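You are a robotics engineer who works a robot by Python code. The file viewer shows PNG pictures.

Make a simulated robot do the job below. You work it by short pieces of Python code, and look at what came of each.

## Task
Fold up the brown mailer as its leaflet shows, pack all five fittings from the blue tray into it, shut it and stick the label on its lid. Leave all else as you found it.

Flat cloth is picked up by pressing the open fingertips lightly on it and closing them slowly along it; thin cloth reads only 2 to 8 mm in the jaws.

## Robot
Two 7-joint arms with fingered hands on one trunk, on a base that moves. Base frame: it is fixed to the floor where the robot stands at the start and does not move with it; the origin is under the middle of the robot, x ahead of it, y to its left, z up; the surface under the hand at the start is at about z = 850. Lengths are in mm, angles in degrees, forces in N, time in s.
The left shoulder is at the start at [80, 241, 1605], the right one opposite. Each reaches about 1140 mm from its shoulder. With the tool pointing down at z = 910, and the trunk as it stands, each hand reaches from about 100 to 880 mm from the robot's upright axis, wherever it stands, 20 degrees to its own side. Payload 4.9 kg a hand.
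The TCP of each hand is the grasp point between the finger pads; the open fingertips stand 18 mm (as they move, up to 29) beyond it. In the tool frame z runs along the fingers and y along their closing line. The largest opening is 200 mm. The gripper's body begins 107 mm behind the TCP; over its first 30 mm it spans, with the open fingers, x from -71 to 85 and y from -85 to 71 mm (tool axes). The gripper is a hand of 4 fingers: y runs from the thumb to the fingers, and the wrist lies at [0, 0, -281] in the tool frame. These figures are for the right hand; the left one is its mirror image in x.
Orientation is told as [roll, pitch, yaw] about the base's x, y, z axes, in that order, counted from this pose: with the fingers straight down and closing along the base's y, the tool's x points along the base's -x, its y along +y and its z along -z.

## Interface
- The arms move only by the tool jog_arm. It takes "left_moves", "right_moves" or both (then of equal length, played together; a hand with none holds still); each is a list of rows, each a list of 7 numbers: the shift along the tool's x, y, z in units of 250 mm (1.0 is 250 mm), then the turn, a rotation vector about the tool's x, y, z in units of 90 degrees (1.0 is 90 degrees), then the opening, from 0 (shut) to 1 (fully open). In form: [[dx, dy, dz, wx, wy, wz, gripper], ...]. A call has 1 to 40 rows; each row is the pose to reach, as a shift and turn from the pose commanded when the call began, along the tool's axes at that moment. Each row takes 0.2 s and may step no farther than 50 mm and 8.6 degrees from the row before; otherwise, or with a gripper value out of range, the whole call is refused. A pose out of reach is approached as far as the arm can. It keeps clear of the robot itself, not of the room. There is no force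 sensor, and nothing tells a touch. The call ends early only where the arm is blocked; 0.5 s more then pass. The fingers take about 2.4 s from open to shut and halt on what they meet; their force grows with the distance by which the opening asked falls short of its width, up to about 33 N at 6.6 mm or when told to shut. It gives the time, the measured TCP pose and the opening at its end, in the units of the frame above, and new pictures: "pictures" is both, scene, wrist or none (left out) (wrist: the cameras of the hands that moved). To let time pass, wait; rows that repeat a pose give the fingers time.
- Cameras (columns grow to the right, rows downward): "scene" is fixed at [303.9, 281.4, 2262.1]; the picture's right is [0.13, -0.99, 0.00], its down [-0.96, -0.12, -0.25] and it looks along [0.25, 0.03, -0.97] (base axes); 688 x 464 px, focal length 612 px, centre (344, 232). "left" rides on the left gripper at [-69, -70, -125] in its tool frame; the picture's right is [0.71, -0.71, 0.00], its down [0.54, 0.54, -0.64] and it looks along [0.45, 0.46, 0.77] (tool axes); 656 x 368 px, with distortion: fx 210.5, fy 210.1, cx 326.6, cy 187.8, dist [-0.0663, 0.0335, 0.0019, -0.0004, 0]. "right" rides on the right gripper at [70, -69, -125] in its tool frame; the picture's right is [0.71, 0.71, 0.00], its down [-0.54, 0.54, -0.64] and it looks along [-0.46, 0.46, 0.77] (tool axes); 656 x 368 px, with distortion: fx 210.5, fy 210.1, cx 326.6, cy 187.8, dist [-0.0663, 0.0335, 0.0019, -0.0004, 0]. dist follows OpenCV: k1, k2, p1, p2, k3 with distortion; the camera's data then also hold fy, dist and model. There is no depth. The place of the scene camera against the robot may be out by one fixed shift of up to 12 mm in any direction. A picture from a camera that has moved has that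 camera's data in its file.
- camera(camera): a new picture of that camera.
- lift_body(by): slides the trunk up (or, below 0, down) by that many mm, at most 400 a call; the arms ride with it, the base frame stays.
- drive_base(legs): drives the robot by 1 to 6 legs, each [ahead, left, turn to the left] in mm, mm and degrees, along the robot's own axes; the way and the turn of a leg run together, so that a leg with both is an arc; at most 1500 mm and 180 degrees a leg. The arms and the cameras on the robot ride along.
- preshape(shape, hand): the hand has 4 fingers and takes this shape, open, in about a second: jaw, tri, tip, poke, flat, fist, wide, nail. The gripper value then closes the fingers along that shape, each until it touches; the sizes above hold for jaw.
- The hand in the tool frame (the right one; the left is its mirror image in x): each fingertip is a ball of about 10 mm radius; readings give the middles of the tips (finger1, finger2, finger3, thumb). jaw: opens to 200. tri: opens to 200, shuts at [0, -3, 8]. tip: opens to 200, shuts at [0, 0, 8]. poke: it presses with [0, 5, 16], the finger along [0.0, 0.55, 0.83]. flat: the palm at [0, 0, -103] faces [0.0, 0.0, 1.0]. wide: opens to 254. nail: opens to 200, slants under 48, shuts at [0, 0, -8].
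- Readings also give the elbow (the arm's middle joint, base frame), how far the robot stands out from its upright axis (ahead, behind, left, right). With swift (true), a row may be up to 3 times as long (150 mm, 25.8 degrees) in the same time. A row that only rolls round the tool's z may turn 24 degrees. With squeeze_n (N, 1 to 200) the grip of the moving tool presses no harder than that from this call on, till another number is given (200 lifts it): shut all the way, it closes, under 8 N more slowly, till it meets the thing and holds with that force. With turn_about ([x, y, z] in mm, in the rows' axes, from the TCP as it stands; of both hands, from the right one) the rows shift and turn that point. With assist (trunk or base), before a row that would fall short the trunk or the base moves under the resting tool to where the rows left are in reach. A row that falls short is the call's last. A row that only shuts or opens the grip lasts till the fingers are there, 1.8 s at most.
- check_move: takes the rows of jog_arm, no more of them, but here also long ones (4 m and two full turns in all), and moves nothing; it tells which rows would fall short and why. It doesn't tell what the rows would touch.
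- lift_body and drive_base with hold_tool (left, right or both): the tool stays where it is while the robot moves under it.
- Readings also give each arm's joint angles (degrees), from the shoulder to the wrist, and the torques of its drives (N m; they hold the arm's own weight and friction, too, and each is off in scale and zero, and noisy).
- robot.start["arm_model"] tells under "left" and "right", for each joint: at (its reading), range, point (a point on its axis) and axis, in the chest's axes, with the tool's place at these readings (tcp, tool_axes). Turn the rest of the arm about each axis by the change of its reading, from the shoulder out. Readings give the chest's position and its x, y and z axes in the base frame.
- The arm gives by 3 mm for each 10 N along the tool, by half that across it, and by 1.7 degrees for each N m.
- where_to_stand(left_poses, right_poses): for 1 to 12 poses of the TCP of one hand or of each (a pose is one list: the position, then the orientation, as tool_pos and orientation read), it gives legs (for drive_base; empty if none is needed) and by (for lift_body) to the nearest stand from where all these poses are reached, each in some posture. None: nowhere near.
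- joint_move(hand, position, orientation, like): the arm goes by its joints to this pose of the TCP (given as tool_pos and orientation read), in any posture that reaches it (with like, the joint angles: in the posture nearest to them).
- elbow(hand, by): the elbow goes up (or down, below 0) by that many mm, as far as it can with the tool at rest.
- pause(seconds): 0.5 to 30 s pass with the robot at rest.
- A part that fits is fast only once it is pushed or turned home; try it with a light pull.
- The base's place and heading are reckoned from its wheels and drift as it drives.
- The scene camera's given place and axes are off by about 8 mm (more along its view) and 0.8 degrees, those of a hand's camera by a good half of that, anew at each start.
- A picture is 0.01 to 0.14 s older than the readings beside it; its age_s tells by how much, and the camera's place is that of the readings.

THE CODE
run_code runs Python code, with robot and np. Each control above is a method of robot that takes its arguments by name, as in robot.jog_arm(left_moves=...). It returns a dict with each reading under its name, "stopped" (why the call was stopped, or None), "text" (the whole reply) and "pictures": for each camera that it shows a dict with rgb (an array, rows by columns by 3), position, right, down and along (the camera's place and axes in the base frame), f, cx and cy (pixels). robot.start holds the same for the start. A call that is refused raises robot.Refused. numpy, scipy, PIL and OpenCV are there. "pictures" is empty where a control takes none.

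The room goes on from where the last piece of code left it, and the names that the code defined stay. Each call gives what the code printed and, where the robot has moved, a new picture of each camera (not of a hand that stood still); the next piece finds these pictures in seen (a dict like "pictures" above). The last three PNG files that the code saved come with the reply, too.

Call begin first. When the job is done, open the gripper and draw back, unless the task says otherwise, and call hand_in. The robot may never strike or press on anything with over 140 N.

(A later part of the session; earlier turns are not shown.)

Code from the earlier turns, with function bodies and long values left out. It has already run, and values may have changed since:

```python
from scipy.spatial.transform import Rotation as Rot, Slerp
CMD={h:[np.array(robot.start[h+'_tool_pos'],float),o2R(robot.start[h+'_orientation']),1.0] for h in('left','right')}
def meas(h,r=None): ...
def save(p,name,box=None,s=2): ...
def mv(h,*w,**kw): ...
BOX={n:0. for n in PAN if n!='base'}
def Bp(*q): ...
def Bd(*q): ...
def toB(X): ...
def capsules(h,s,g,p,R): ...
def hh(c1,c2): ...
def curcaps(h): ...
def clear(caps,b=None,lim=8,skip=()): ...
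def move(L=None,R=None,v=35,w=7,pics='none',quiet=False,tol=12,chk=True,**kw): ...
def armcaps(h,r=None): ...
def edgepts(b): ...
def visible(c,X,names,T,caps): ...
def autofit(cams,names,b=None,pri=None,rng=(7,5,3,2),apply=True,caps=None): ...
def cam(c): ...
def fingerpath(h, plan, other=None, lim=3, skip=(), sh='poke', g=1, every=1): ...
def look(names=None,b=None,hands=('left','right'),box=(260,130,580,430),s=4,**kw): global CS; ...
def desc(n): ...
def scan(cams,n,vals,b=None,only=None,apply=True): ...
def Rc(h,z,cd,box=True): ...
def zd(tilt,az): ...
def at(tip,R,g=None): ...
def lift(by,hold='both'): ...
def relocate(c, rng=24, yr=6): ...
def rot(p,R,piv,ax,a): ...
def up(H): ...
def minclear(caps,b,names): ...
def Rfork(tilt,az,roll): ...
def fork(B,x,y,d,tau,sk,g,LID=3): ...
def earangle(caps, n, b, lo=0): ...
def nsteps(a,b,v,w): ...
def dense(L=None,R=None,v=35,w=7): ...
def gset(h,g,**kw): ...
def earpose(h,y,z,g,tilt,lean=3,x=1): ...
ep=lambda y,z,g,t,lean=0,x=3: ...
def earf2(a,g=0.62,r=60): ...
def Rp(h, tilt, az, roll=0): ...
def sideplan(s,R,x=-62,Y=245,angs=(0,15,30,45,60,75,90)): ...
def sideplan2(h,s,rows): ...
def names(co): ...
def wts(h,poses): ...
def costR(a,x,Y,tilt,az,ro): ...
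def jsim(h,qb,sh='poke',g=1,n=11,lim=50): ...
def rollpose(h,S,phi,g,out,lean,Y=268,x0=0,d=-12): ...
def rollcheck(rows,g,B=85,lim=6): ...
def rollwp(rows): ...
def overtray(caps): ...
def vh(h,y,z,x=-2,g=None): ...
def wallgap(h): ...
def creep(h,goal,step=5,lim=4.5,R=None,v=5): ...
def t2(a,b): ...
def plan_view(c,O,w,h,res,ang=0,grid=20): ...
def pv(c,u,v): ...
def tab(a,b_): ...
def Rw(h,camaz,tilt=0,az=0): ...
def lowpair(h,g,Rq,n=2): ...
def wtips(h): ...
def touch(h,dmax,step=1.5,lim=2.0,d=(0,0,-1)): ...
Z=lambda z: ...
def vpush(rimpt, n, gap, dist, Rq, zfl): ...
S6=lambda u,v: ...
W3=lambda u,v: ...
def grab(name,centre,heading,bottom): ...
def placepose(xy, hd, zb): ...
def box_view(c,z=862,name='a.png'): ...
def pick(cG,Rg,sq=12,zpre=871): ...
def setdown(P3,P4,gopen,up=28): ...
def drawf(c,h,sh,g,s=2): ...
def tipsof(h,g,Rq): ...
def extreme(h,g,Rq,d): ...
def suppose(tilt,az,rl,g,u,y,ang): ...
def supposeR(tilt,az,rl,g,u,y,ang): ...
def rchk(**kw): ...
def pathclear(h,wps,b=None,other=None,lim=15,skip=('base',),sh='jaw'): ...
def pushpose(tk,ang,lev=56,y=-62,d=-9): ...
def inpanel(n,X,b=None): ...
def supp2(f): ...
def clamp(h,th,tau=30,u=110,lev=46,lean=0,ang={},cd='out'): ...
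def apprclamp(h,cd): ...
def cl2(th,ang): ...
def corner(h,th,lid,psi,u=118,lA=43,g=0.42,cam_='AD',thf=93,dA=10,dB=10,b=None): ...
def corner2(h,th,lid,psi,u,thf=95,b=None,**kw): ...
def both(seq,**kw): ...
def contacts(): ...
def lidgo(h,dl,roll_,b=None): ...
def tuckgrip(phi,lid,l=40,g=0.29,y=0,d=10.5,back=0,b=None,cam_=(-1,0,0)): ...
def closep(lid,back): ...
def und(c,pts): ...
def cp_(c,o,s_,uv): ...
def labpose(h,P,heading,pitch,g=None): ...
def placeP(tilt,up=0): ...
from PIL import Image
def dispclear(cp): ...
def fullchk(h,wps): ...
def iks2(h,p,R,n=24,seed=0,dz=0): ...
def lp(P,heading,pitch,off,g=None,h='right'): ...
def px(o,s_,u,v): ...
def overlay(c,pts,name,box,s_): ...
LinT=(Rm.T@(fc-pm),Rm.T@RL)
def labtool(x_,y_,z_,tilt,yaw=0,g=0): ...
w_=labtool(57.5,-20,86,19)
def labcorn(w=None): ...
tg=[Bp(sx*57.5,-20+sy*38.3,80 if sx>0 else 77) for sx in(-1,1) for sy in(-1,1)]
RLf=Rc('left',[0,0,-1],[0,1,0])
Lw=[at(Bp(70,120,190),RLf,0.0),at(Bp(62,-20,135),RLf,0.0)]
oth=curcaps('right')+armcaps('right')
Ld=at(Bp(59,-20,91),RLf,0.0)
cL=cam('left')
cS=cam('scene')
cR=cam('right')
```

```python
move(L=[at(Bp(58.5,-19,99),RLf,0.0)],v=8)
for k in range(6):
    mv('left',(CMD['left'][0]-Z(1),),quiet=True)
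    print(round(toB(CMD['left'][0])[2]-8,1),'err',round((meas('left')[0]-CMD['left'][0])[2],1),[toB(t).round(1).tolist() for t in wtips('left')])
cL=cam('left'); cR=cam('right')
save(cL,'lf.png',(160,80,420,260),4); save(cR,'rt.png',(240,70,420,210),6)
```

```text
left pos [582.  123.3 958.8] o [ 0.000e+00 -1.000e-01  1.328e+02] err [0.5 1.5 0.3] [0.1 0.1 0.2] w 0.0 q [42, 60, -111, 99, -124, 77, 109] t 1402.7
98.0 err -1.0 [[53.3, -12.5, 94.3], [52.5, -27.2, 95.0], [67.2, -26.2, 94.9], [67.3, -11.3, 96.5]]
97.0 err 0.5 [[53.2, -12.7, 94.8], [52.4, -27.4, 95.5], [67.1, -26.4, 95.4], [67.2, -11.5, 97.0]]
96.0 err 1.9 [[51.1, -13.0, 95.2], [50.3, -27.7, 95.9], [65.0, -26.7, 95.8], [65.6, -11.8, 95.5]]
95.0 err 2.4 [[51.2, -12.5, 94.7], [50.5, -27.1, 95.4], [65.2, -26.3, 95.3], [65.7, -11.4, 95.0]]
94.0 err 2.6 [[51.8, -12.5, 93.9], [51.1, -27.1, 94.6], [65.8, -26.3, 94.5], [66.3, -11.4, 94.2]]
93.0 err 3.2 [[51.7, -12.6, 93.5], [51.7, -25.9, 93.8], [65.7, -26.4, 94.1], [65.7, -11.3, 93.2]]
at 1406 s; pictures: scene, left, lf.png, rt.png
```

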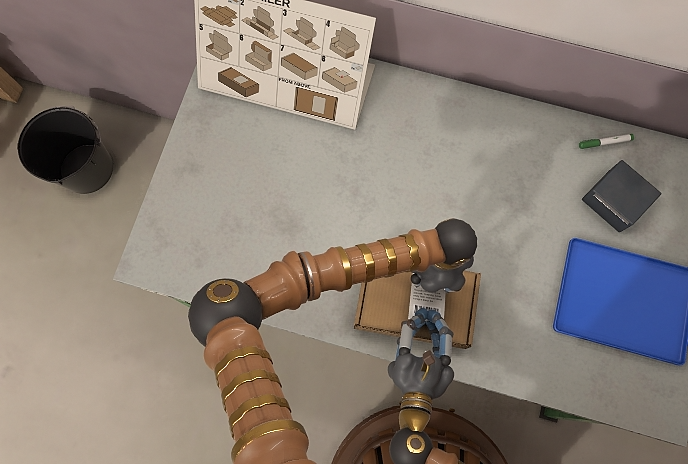

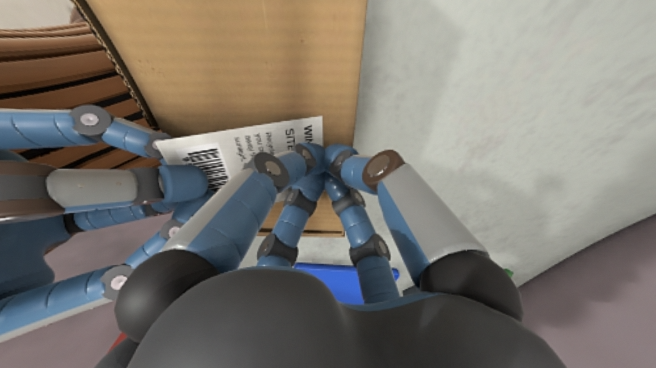

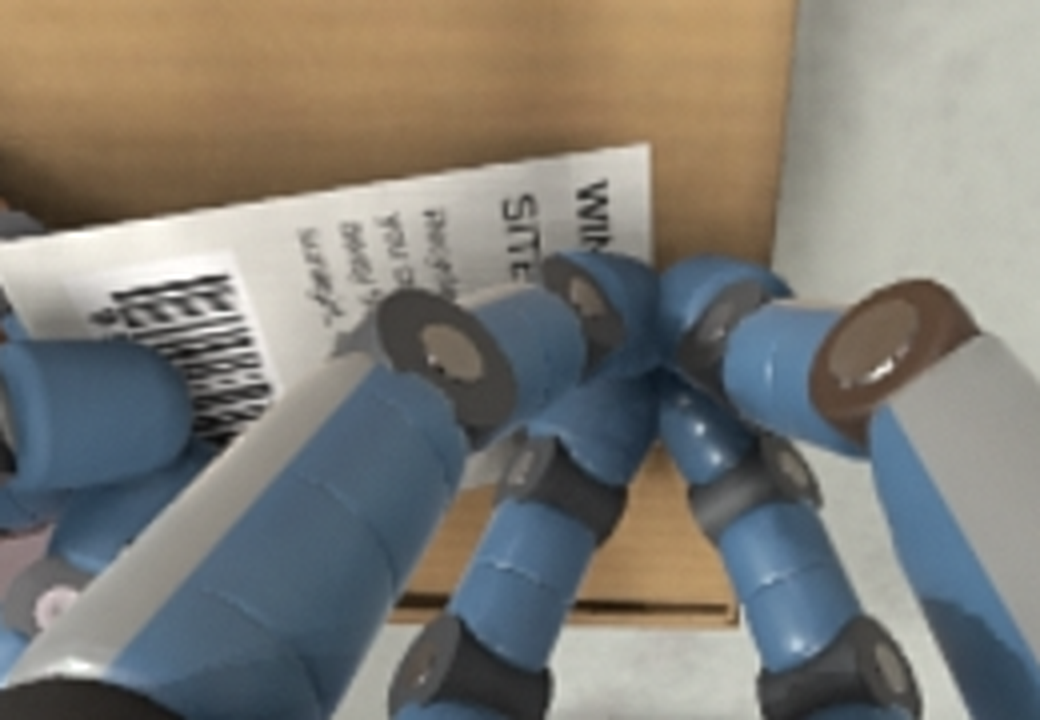

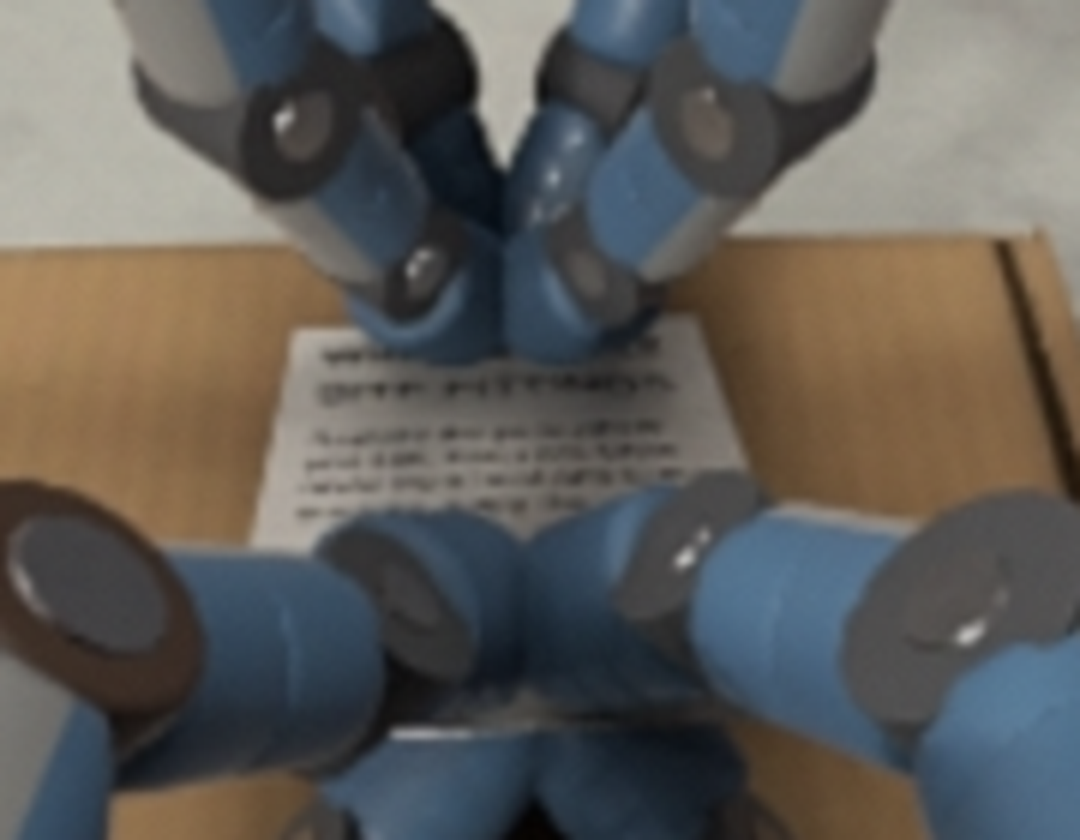

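```python
pR,RR=CMD['right'][0].copy(),CMD['right'][1].copy()
mv('right',(pR+Z(2),RR,0.12),(pR+Z(4),RR,0.12),quiet=True); gset('right',0.12)
print('R tips',[toB(t).round(1).tolist() for t in wtips('right')]); print('L tips',[toB(t).round(1).tolist() for t in wtips('left')],(meas('left')[0]-CMD['left'][0]).round(1))
print(sorted(clear(curcaps('right'),BOX,15,('base',)).items(),key=lambda kv:kv[1])[:4])
cL=cam('left'); cR=cam('right')
overlay(cL,tg,'lf.png',(100,70,420,260),4); save(cR,'rt.png',(240,70,420,230),6)
```

```text
right tips [[18, -1, 6], [0, 18, 7], [-19, 0, 6], [0, -19, 7]]
R tips [[-33.0, -33.4, 128.6], [-41.9, -34.4, 103.8], [-42.4, -7.4, 103.9], [-32.0, -7.7, 127.6]]
L tips [[51.6, -12.7, 93.4], [51.6, -26.0, 93.7], [65.6, -26.5, 94.0], [65.6, -11.4, 93.1]] [ 0.1 -0.3  3.1]
[('f3b/LID', 6.6), ('f3tip/LID', 6.7), ('f2b/LID', 6.8), ('f2tip/LID', 6.8)]
at 1408 s; pictures: scene, right, lf.png, rt.png
```

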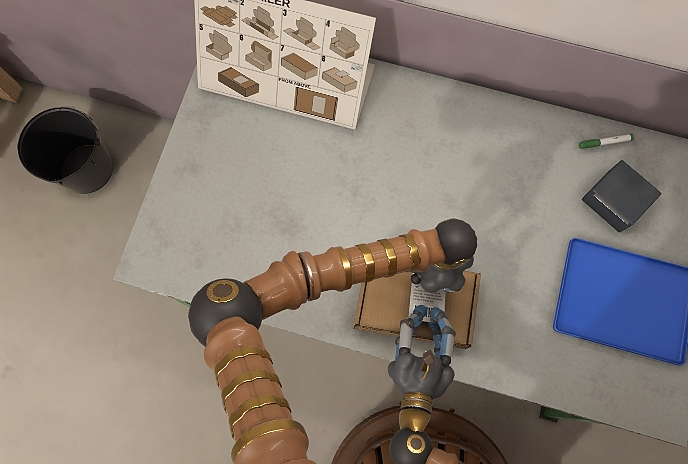

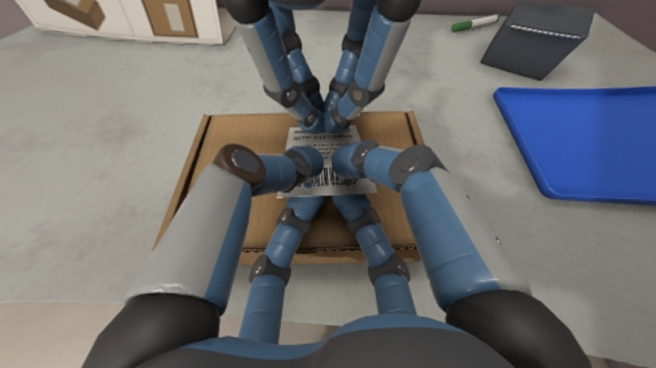

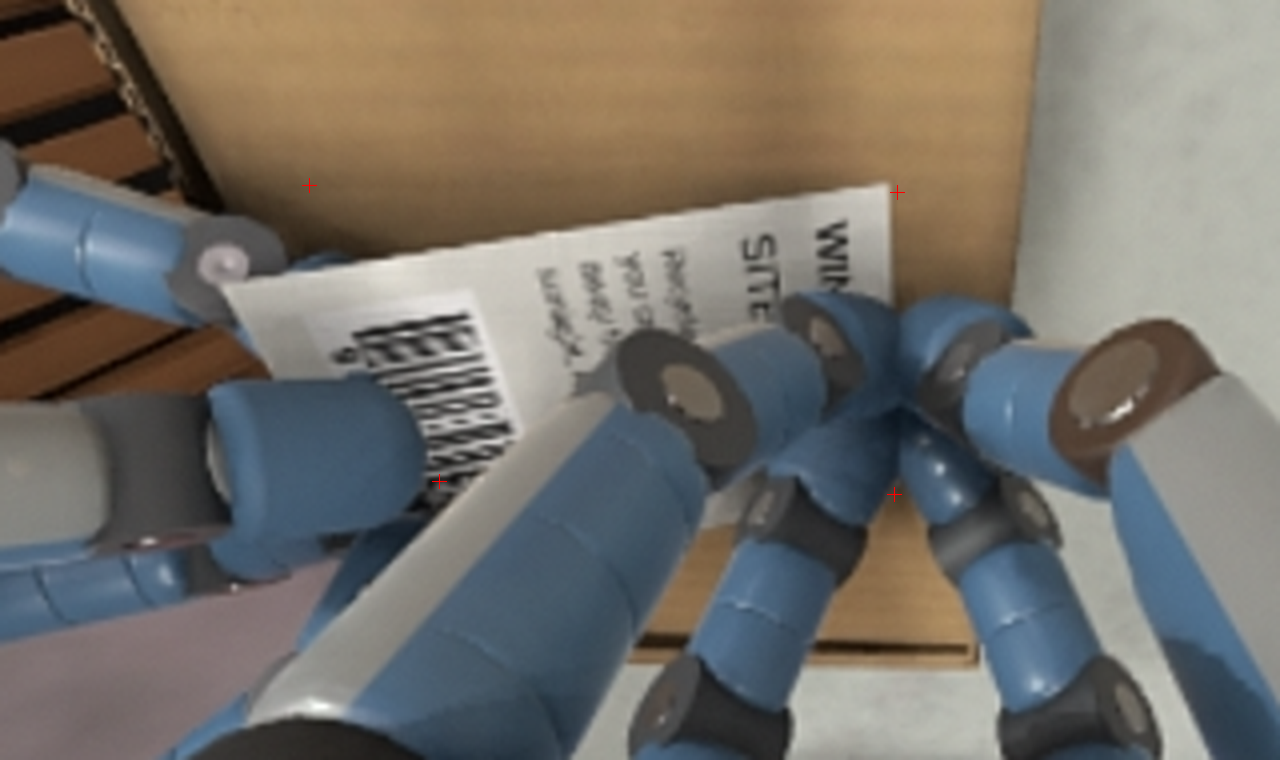

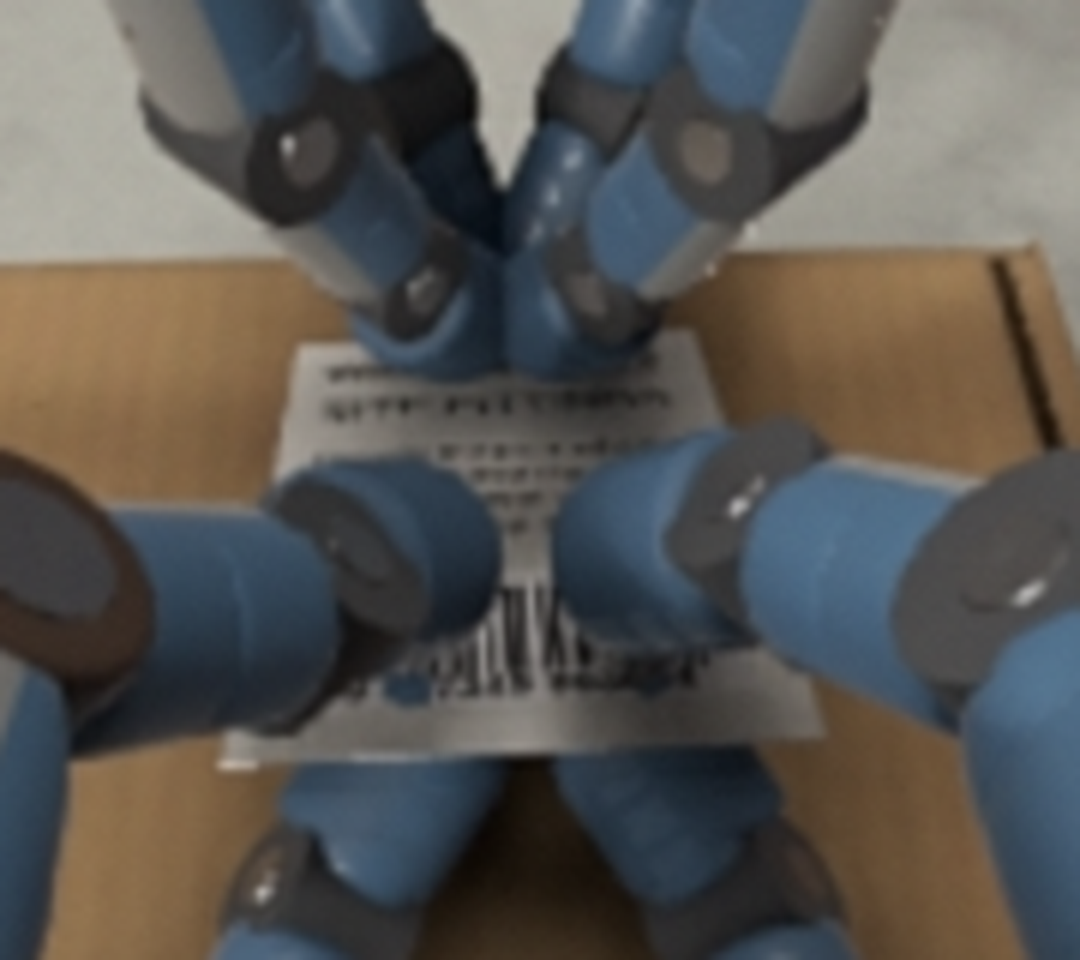

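```python
pR,RR=CMD['right'][0].copy(),CMD['right'][1].copy()
tp=wtips('right'); lowT=meas('right')[1].T@((tp[1]+tp[2])/2-meas('right')[0])
def lowpose(x_,z_,dp,g=.12):
    Rn=Rot.from_rotvec(Bd(0,1,0)*np.radians(dp)).as_matrix()@RR
    return (Bp(x_,-21,z_)-Rn@lowT,Rn,g)
seq=[lowpose(-44,101,5),lowpose(-47,96,10),lowpose(-56,93.5,12),lowpose(-70,93.5,12)]
print(rchk(R=seq),pathclear('right',seq,other=curcaps('left')+armcaps('left'),lim=8))
```

```text
every row is in reach ({'f2b/F': 0.4, 'f3b/F': 0.4, 'f2b/LID': -0.1, 'f2tip/LID': -0.1, 'f3b/LID': -0.4, 'f3tip/LID': -0.4, 'f2b/TUCK': -0.1, 'f3b/TUCK': -0.4, 'f2tip/F': 0.6, 'f2tip/TUCK': -0.1, 'f3tip/TUCK': -0.4, 'f3tip/F': 0.9}, (39.5, 'f1tip', 'f2a'))
at 1408 s; pictures: scene
```

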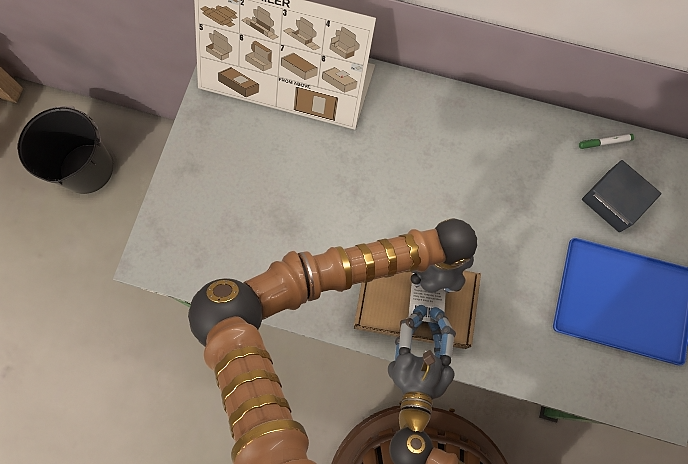

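```python
seq=[lowpose(-44,102,5),lowpose(-47,98,10),lowpose(-56,96,12)]
move(R=seq,v=1.5,w=1.5)
print('R tips',[toB(t).round(1).tolist() for t in wtips('right')]); print('L tips',[toB(t).round(1).tolist() for t in wtips('left')],(meas('left')[0]-CMD['left'][0]).round(1))
cL=cam('left'); overlay(cL,tg,'lf0.png',(100,70,420,260),3)
move(R=[lowpose(-72,96,12)],v=1.5,w=1.5)
print('R tips',[toB(t).round(1).tolist() for t in wtips('right')]); print('L tips',[toB(t).round(1).tolist() for t in wtips('left')],(meas('left')[0]-CMD['left'][0]).round(1))
cL=cam('left'); cR=cam('right')
overlay(cL,tg,'lf.png',(100,70,420,260),3); overlay(cR,tg,'rt.png',(220,50,440,230),5)
```

```text
right pos [469.4 124.8 962.1] o [-47.3  36.8 115.6] err [1.1 0.4 0. ] [-0.1 -0.3  0.2] w 23.8 q [-29, -8, -34, 98, 121, 71, 30] t 1411.5
R tips [[-41.0, -33.0, 118.4], [-54.5, -34.1, 95.9], [-55.6, -9.4, 96.3], [-40.2, -7.2, 117.3]]
L tips [[52.3, -12.7, 92.1], [52.3, -26.0, 92.4], [66.3, -26.5, 92.7], [66.3, -11.4, 91.8]] [ 0.8 -0.3  1.8]
right pos [452.1 125.3 962.2] o [-47.3  36.8 115.6] err [-0.2  0.2  0.1] [-0.1 -0.3  0.2] w 23.9 q [-30, -9, -35, 98, 120, 72, 31] t 1414.1
R tips [[-56.1, -35.4, 118.8], [-72.7, -36.4, 94.6], [-72.2, -5.6, 93.3], [-55.7, -6.3, 118.8]]
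L tips [[52.7, -12.4, 90.0], [51.6, -26.4, 90.9], [66.6, -26.2, 90.6], [66.6, -11.1, 89.7]] [ 1.1  0.  -0.3]
at 1414 s; pictures: scene, right, lf0.png, lf.png, rt.png
```

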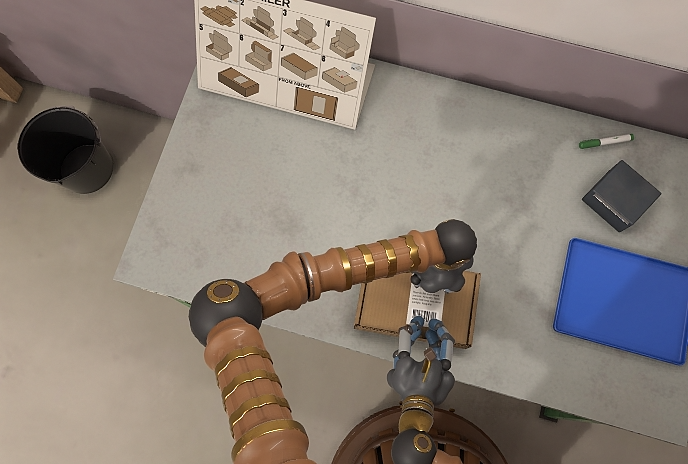

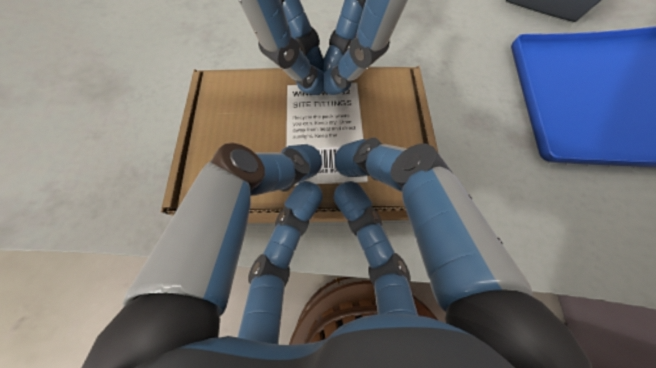

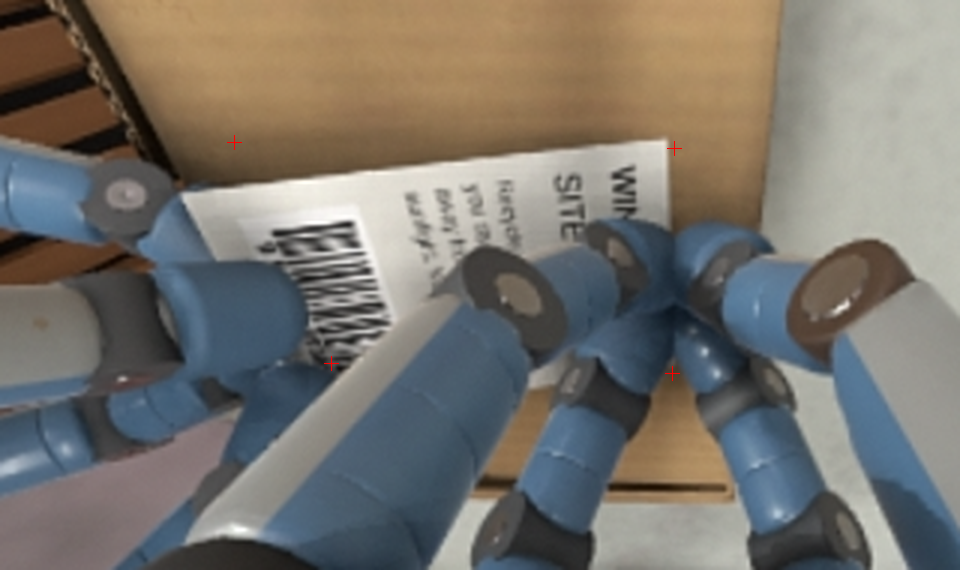

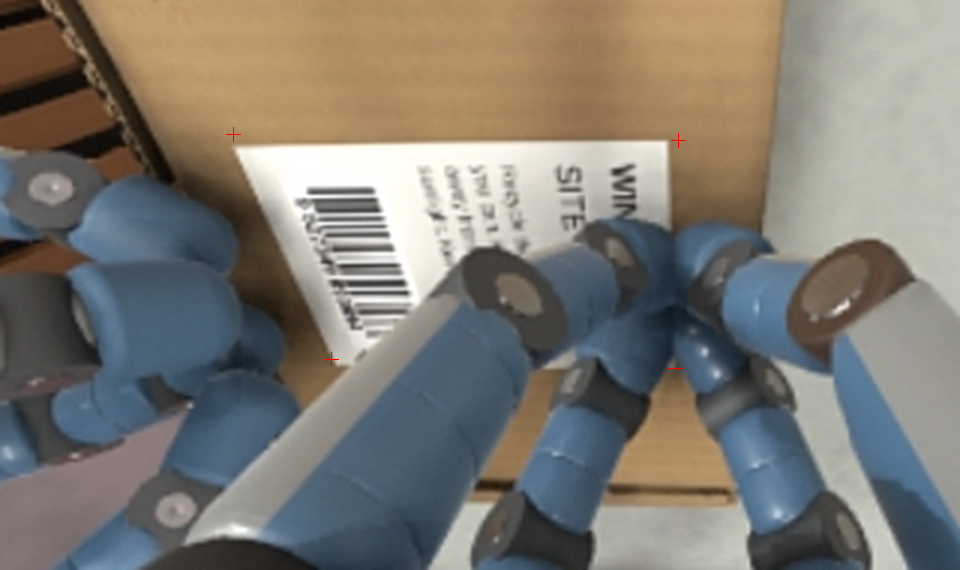

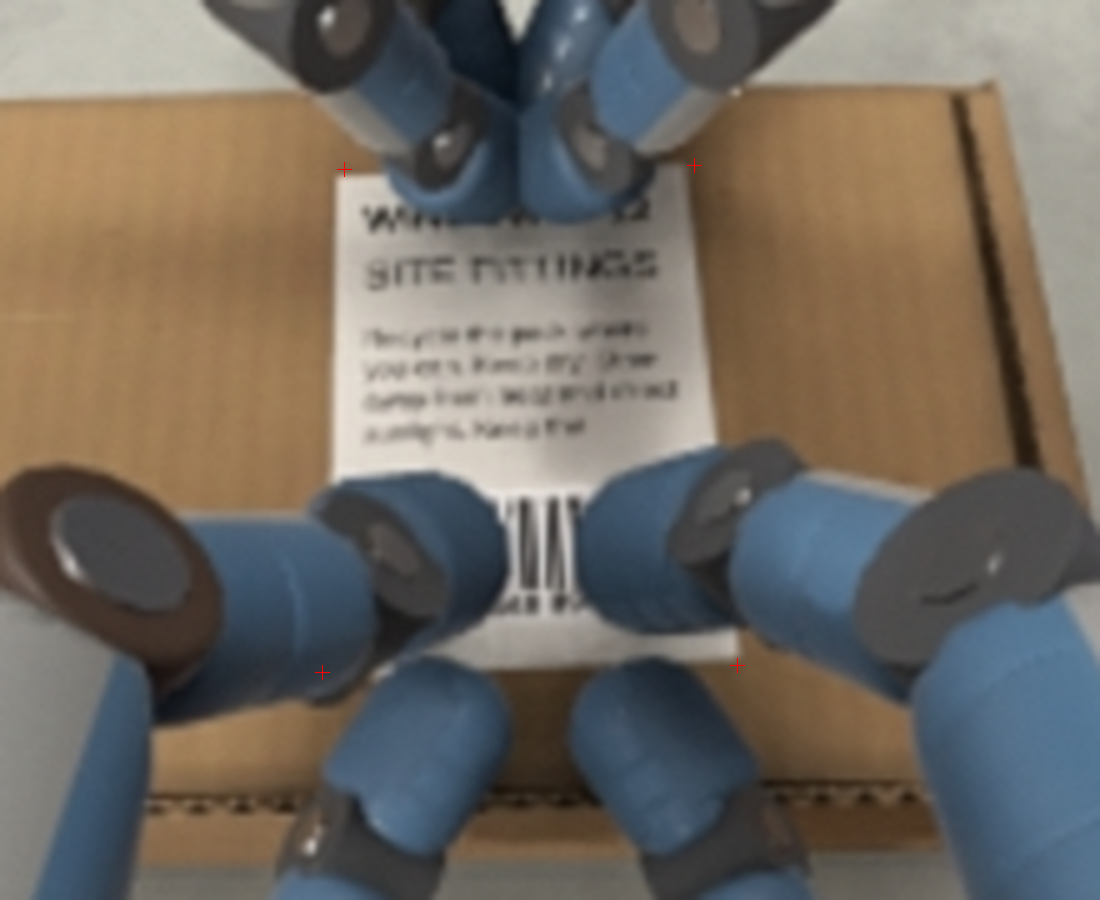

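```python
pR,RR=CMD['right'][0].copy(),CMD['right'][1].copy()
seq=[(pR+Bd(-5,0,70),RR,.12),(np.array([540,-170,1060.]),Rc('right',zd(45,45),[0,0,1],box=False),.3)]
print(rchk(R=seq),pathclear('right',seq,other=curcaps('left')+armcaps('left'),lim=8))
move(R=seq,v=20,w=5)
move(L=[at(Bp(58,-19,125),RLf,0.0)],v=8)
cR=cam('right'); cL=cam('left'); overlay(cL,tg,'lf.png',(140,60,420,240),4); overlay(cR,tg,'rt.png',(0,0,656,368),2)
```

```text
right hand would fall short: row 6, 7, 8 (row 6: joint 1, 5 at its end (1 is at the shoulder); short by 18.0 mm and 3.0 degrees; another posture of the arm reaches the la ({}, (30.6, 'thtip', 'palm'))
Traceback (most recent call last):
  File "code248", line 4, in <module>
    move(R=seq,v=20,w=5)
    ~~~~^^^^^^^^^^^^^^^^
  File "code20", line 8, in move
    if 'every row is in reach' not in t: raise RuntimeError('CHECK: '+t)
                                         ^^^^^^^^^^^^^^^^^^^^^^^^^^^^^^^
RuntimeError: CHECK: right hand would fall short: row 14, 15, 16, 17, 18, 19, 20 (row 14: joint 1, 5 at its end (1 is at the shoulder); short by 10.0 mm and 2.0 degrees; another posture of the arm reaches the last pose; with assist the robot looks for a place from which the rows are in reach)
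right fingertips at the last pose, as now bent (base frame): [[562.0, -169.0, 1065.0], [547.0, -184.0, 1044.0], [526.0, -163.0, 1044.0], [541.0, -148.0, 1065.0]]
at 1414 s; pictures: scene
```

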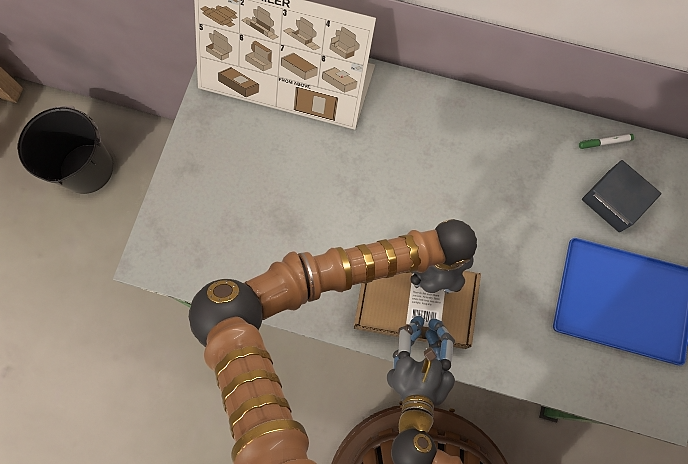

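```python
seq=[(pR+Bd(-5,0,55),RR,.12),lp(np.array([620,-170,1040.]),-10,22,0,.3)]
print(rchk(R=seq),pathclear('right',seq,other=curcaps('left')+armcaps('left'),lim=8))
move(R=seq,v=20,w=5)
move(L=[at(Bp(58,-19,125),RLf,0.0)],v=8)
cR=cam('right'); cL=cam('left'); overlay(cL,tg,'lf.png',(140,60,420,240),4); overlay(cR,tg,'rt.png',(0,0,656,368),2)
```

```text
every row is in reach ({}, (8.7, 'thtip', 'palm'))
right pos [ 612.7 -169.1 1043.2] o [-60.3  40.8 100.6] err [ 0.  -0.4  0.2] [ 0.2 -0.   0.1] w 58.6 q [-22, -21, -1, 115, 130, 41, 10] t 1419.1
left pos [580.1 121.8 984.8] o [ 0.000e+00 -1.000e-01  1.328e+02] err [-0.9 -0.   0.3] [0.1 0.1 0.2] w 0.0 q [43, 62, -110, 102, -122, 79, 110] t 1421.3
at 1421 s; pictures: scene, right, left, lf.png, rt.png
```

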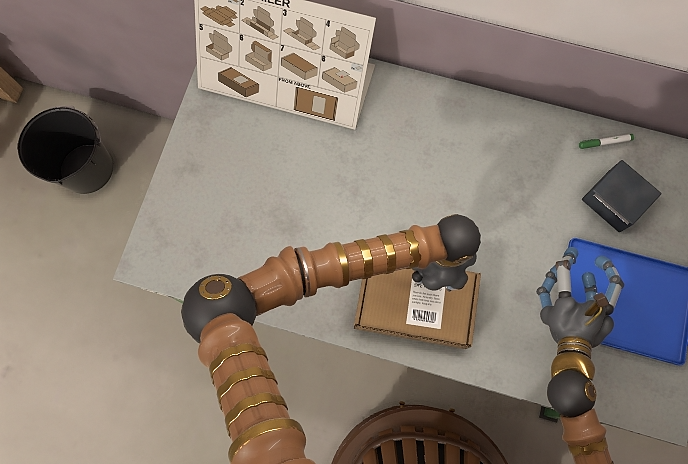

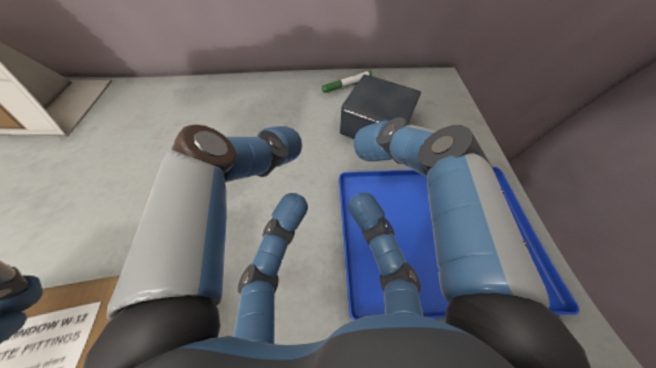

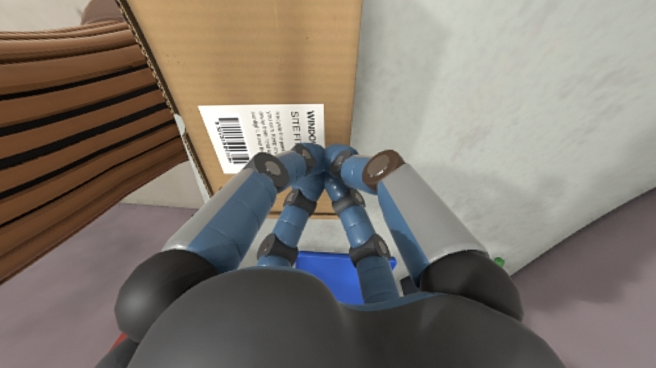

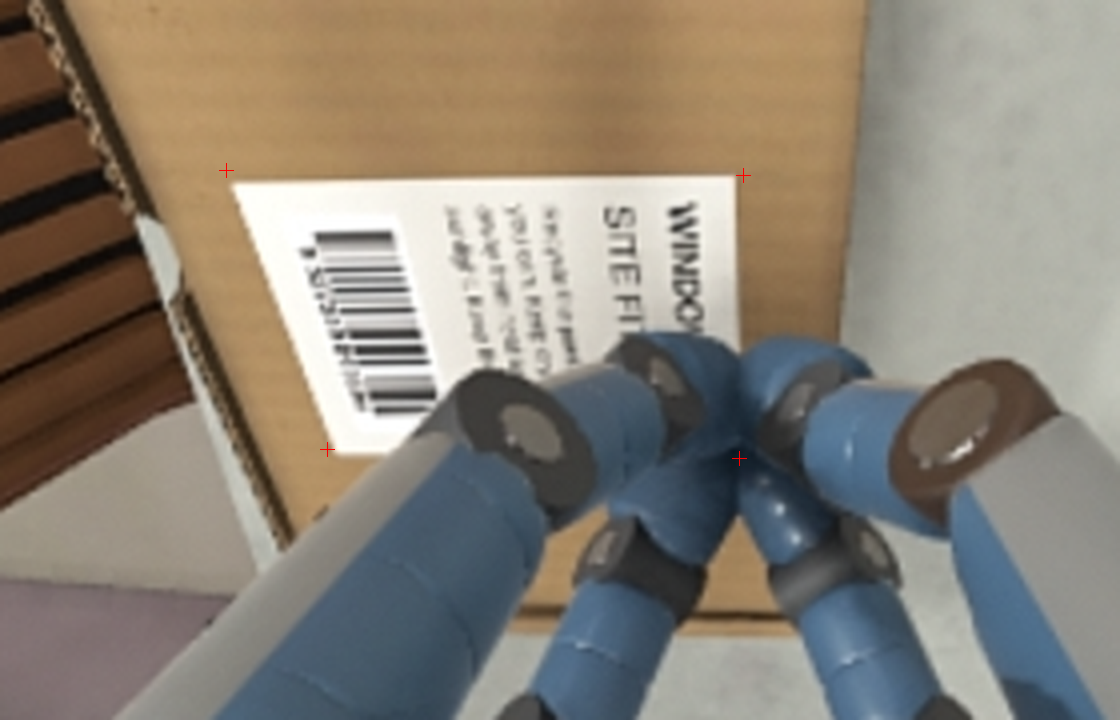

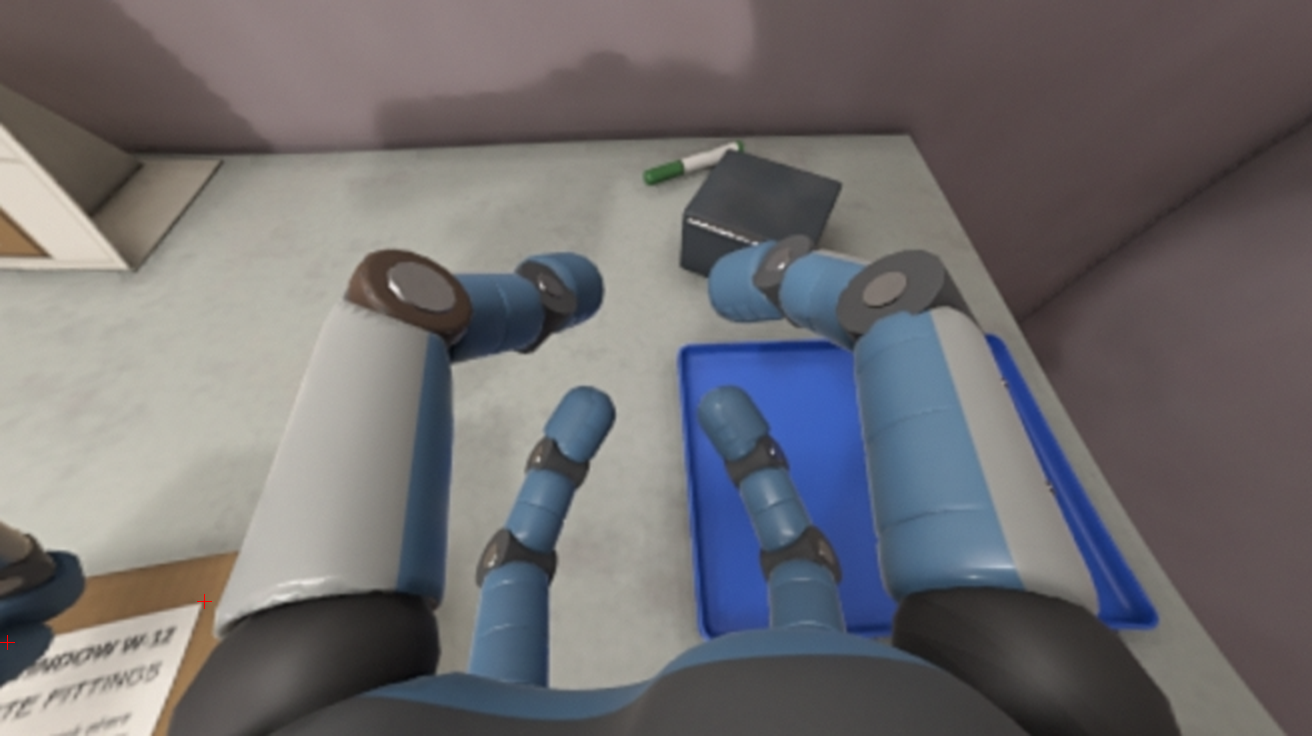

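```python
def presslab(x_,y_,lim=3.2):
    zl=78.3+x_*0.028+10+2   # tip-centre command for first contact (tips stand 2 mm further out when shut)
    mv('left',at(Bp(x_,y_,zl+14),RLf,0.0),quiet=True,v=25)
    mv('left',at(Bp(x_,y_,zl+2),RLf,0.0),quiet=True,v=6)
    touch('left',9,step=1.5,lim=lim)
    robot.pause(seconds=1.0)
    print('  ',(x_,y_),'tips z',[round(float(toB(t)[2]),1) for t in wtips('left')])
    mv('left',at(Bp(x_,y_,zl+14),RLf,0.0),quiet=True,v=10)
presslab(0,-20)
cL=cam('left'); overlay(cL,tg,'lf.png',(140,60,520,260),3)
```

```text
touch [0.9, 2.0, 3.4] at [521.6 123.2 950.7]
   (0, -20) tips z [88.5, 89.4, 89.1, 88.2]
at 1426 s; pictures: scene, left, lf.png
```

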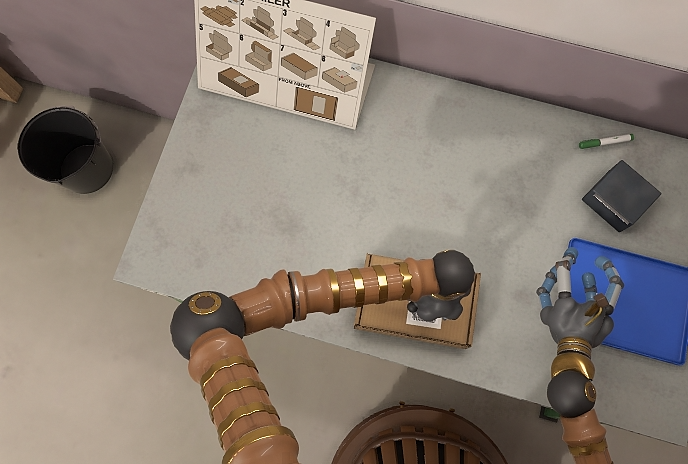

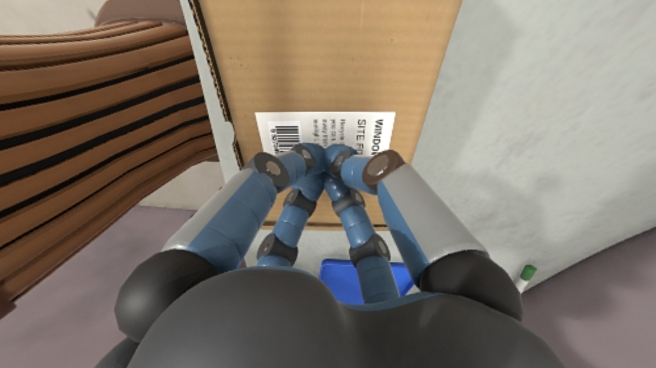

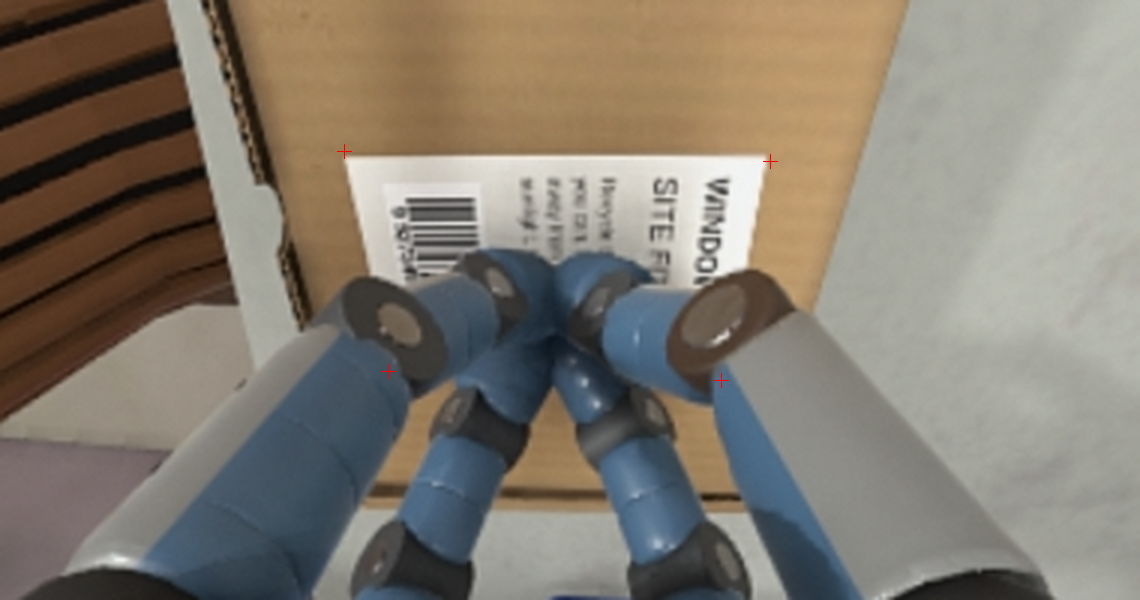

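```python
for x_,y_ in [(22,-20),(44,-20),(44,5),(0,5),(-44,5),(-44,-20),(-22,-20),(-44,-45),(0,-45),(44,-45)]:
    presslab(x_,y_)
move(L=[at(Bp(30,-10,150),RLf,0.0)],v=15)
cL=cam('left'); overlay(cL,tg,'lf.png',(140,40,520,260),3)
```

```text
touch [-0.0, 1.4, 2.8, 4.2] at [544.1 122.1 950.6]
   (22, -20) tips z [88.4, 89.3, 89.0, 88.1]
touch [0.6, 1.9, 3.2, 4.2] at [566.7 121.4 951.2]
   (44, -20) tips z [89.0, 89.9, 89.6, 88.7]
touch [0.5, 1.3, 2.6, 4.0] at [568.2 145.7 951. ]
   (44, 5) tips z [88.8, 89.7, 89.4, 88.5]
touch [-0.2, 1.2, 2.5, 3.9] at [523.6 149.1 949.7]
   (0, 5) tips z [87.5, 88.0, 88.1, 88.3]
touch [0.7, 2.0, 3.3] at [479.1 150.  949.4]
   (-44, 5) tips z [87.2, 87.7, 87.8, 88.0]
touch [0.3, 1.4, 1.9, 3.2] at [477.9 124.5 947.8]
   (-44, -20) tips z [85.6, 86.1, 86.2, 86.4]
touch [1.1, 2.4, 3.9] at [500.5 123.5 950.6]
   (-22, -20) tips z [88.4, 88.9, 89.0, 89.2]
touch [0.4, 1.7, 3.0, 4.3] at [478.3 100.2 948.9]
   (-44, -45) tips z [86.7, 87.2, 87.3, 87.5]
touch [0.5, 1.8, 3.2] at [521.4  99.2 950.5]
   (0, -45) tips z [88.3, 88.8, 88.9, 89.1]
touch [0.1, 1.4, 2.8, 4.1] at [565.9  96.5 951.1]
   (44, -45) tips z [88.9, 89.4, 89.5, 89.7]
left pos [ 554.1  131.8 1009.8] o [  0.    0.  132.8] err [ 0.7 -0.2  0.3] [0.  0.  0.2] w 0.0 q [47, 62, -111, 109, -123, 82, 112] t 1474.8
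at 1475 s; pictures: scene, left, lf.png
```

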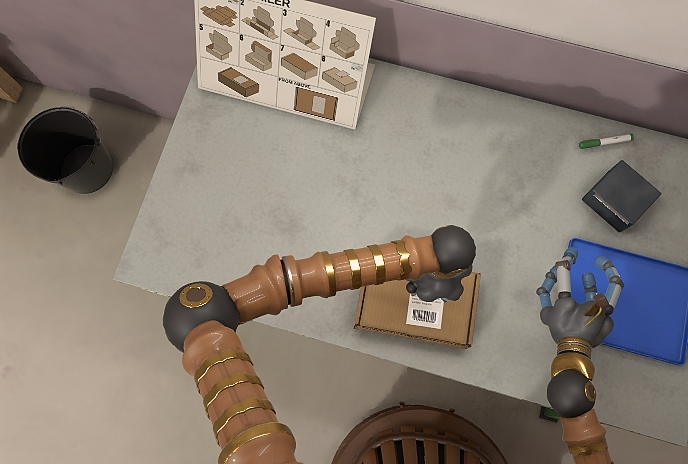

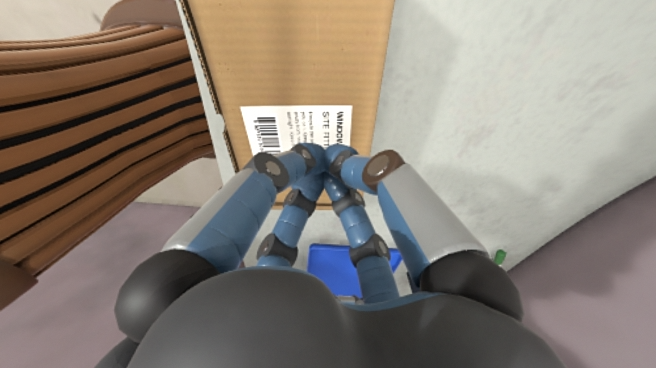

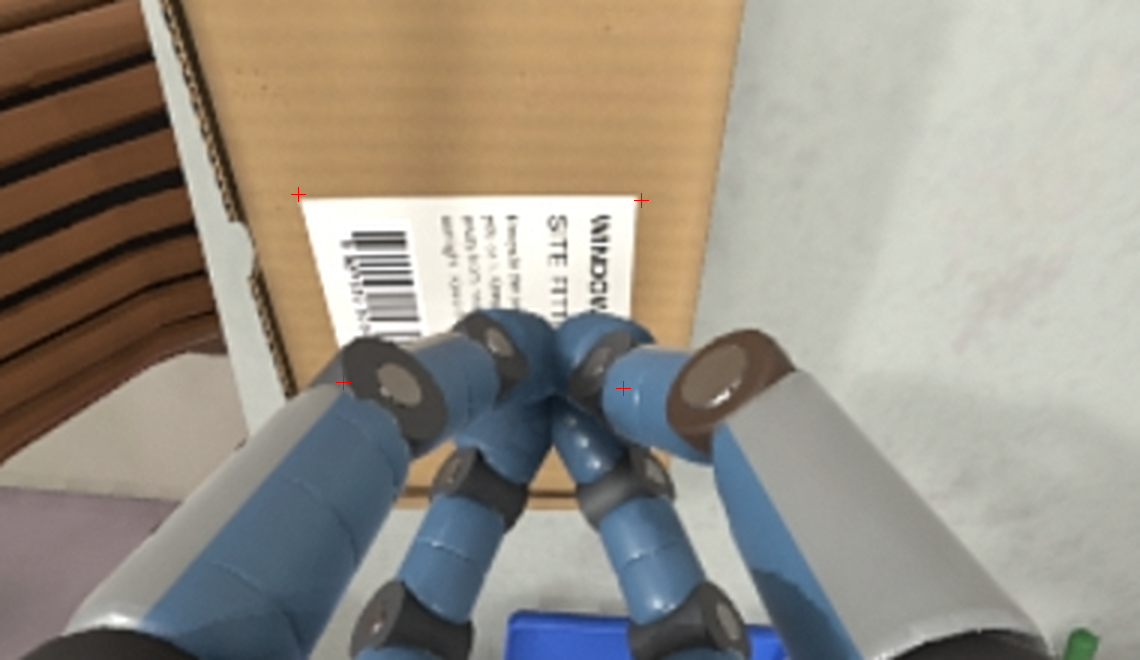

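```python
cB=cam('left')
mv('left',at(Bp(-10,-20,104),RLf,0.0),quiet=True,v=20); mv('left',at(Bp(-10,-20,92),RLf,0.0),quiet=True,v=6)
touch('left',6,step=1,lim=1.4)
p0_=CMD['left'][0].copy()
mv('left',(p0_+Bd(7,0,0),),v=1.5)
mv('left',(p0_+Bd(7,0,14),),v=6,quiet=True)
move(L=[at(Bp(30,-10,150),RLf,0.0)],v=15)
cA=cam('left')
a_=np.array(Image.fromarray(cB['rgb']).crop((180,40,420,200)).resize((960,640),Image.LANCZOS)); b_=np.array(Image.fromarray(cA['rgb']).crop((180,40,420,200)).resize((960,640),Image.LANCZOS))
Image.fromarray(np.vstack([a_,b_])).save('lf.png')
```

```text
touch [0.8, 1.2, 2.1] at [513.4 123.6 950.6]
left pos [519.  121.9 950.3] o [ 1.000e-01 -1.000e-01  1.328e+02] err [-1.  -1.5  1.8] [0.  0.1 0.2] w 0.0 q [48, 58, -116, 107, -129, 78, 114] t 1479.3
left pos [ 552.8  133.6 1009.3] o [ 0.000e+00 -1.000e-01  1.328e+02] err [-0.6  1.6 -0.2] [0.1 0.1 0.2] w 0.0 q [47, 63, -111, 109, -123, 81, 112] t 1481.3
at 1481 s; pictures: scene, lf.png
```

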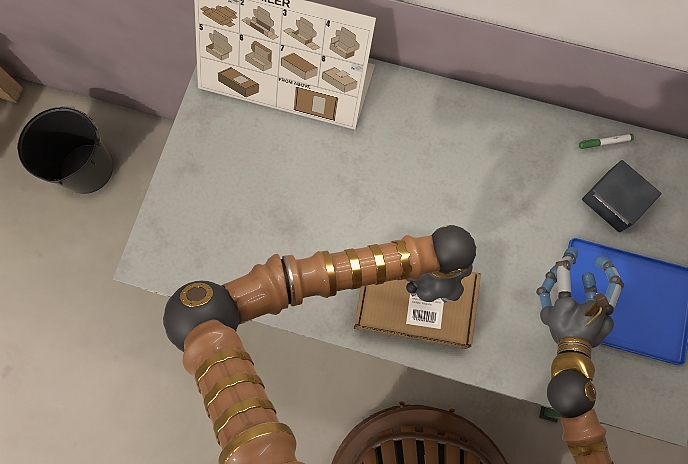

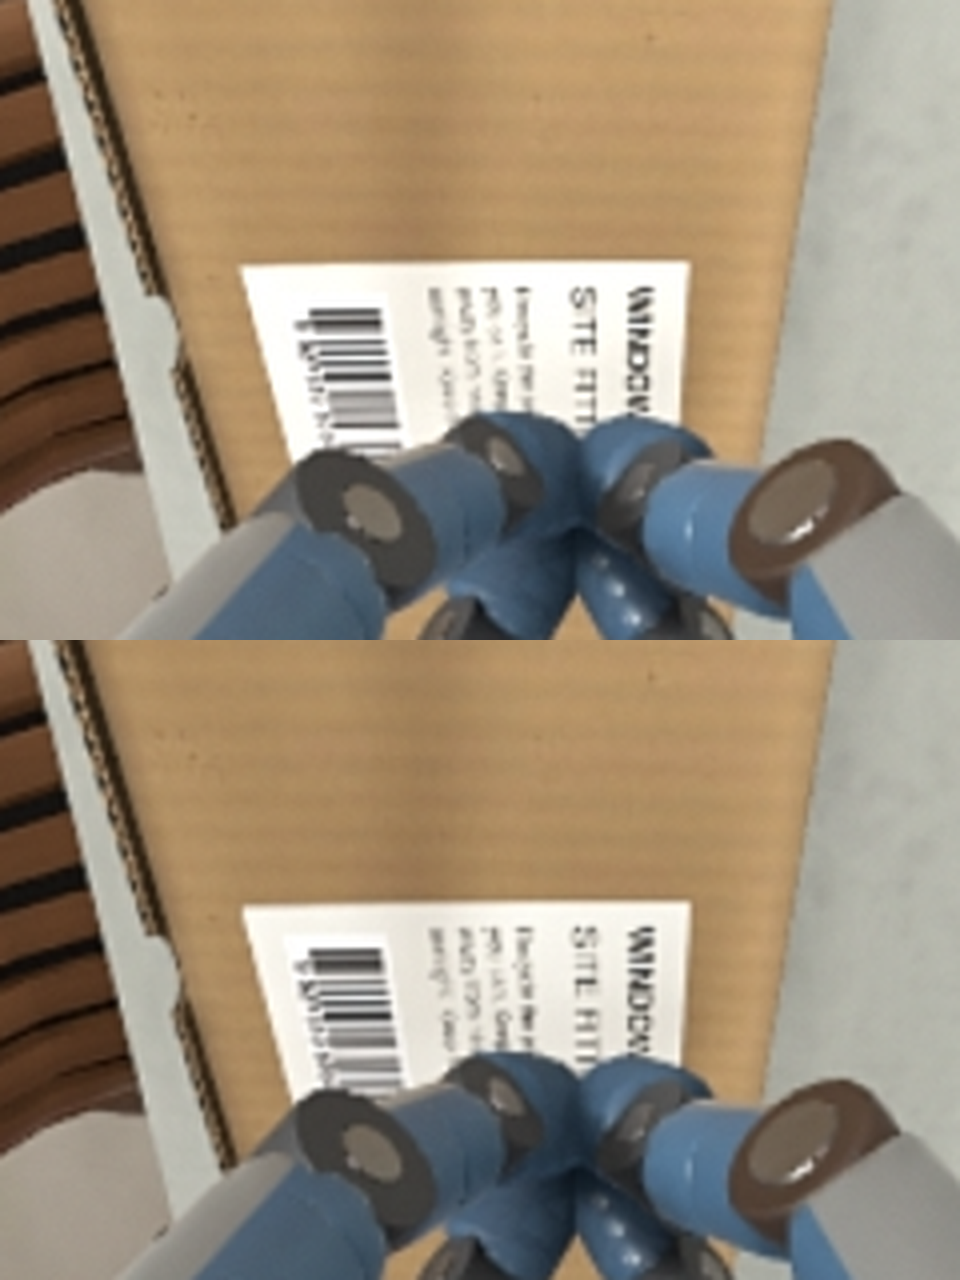

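```python
Lw=[at(Bp(40,60,220),RLf,0.0),(Bp(35,230,175),Rw('left',90,35,-90),1.0)]
print(rchk(L=Lw), pathclear('left',Lw,other=curcaps('right')+armcaps('right')))
move(L=Lw,v=25,squeeze_n=200); gset('left',1.0)
cL=cam('left'); cS=cam('scene')
box_view(cS,78.5,'bv.png'); save(cL,'lf.png',(200,30,420,200),5)
```

```text
every row is in reach ({}, (169.0, 'palm', 'palm'))
left pos [ 569.8  371.3 1025.5] o [ 26.4  24.  140.8] err [ 1.4 -0.3 -1. ] [-0.1 -0.   0.1] w 152.4 q [82, 60, -104, 92, -86, 71, 52] t 1486.7
left tips [[-110, 0, 7], [0, 110, 8], [110, 1, 8], [0, -110, 8]]
at 1487 s; pictures: scene, left, bv.png, lf.png
```

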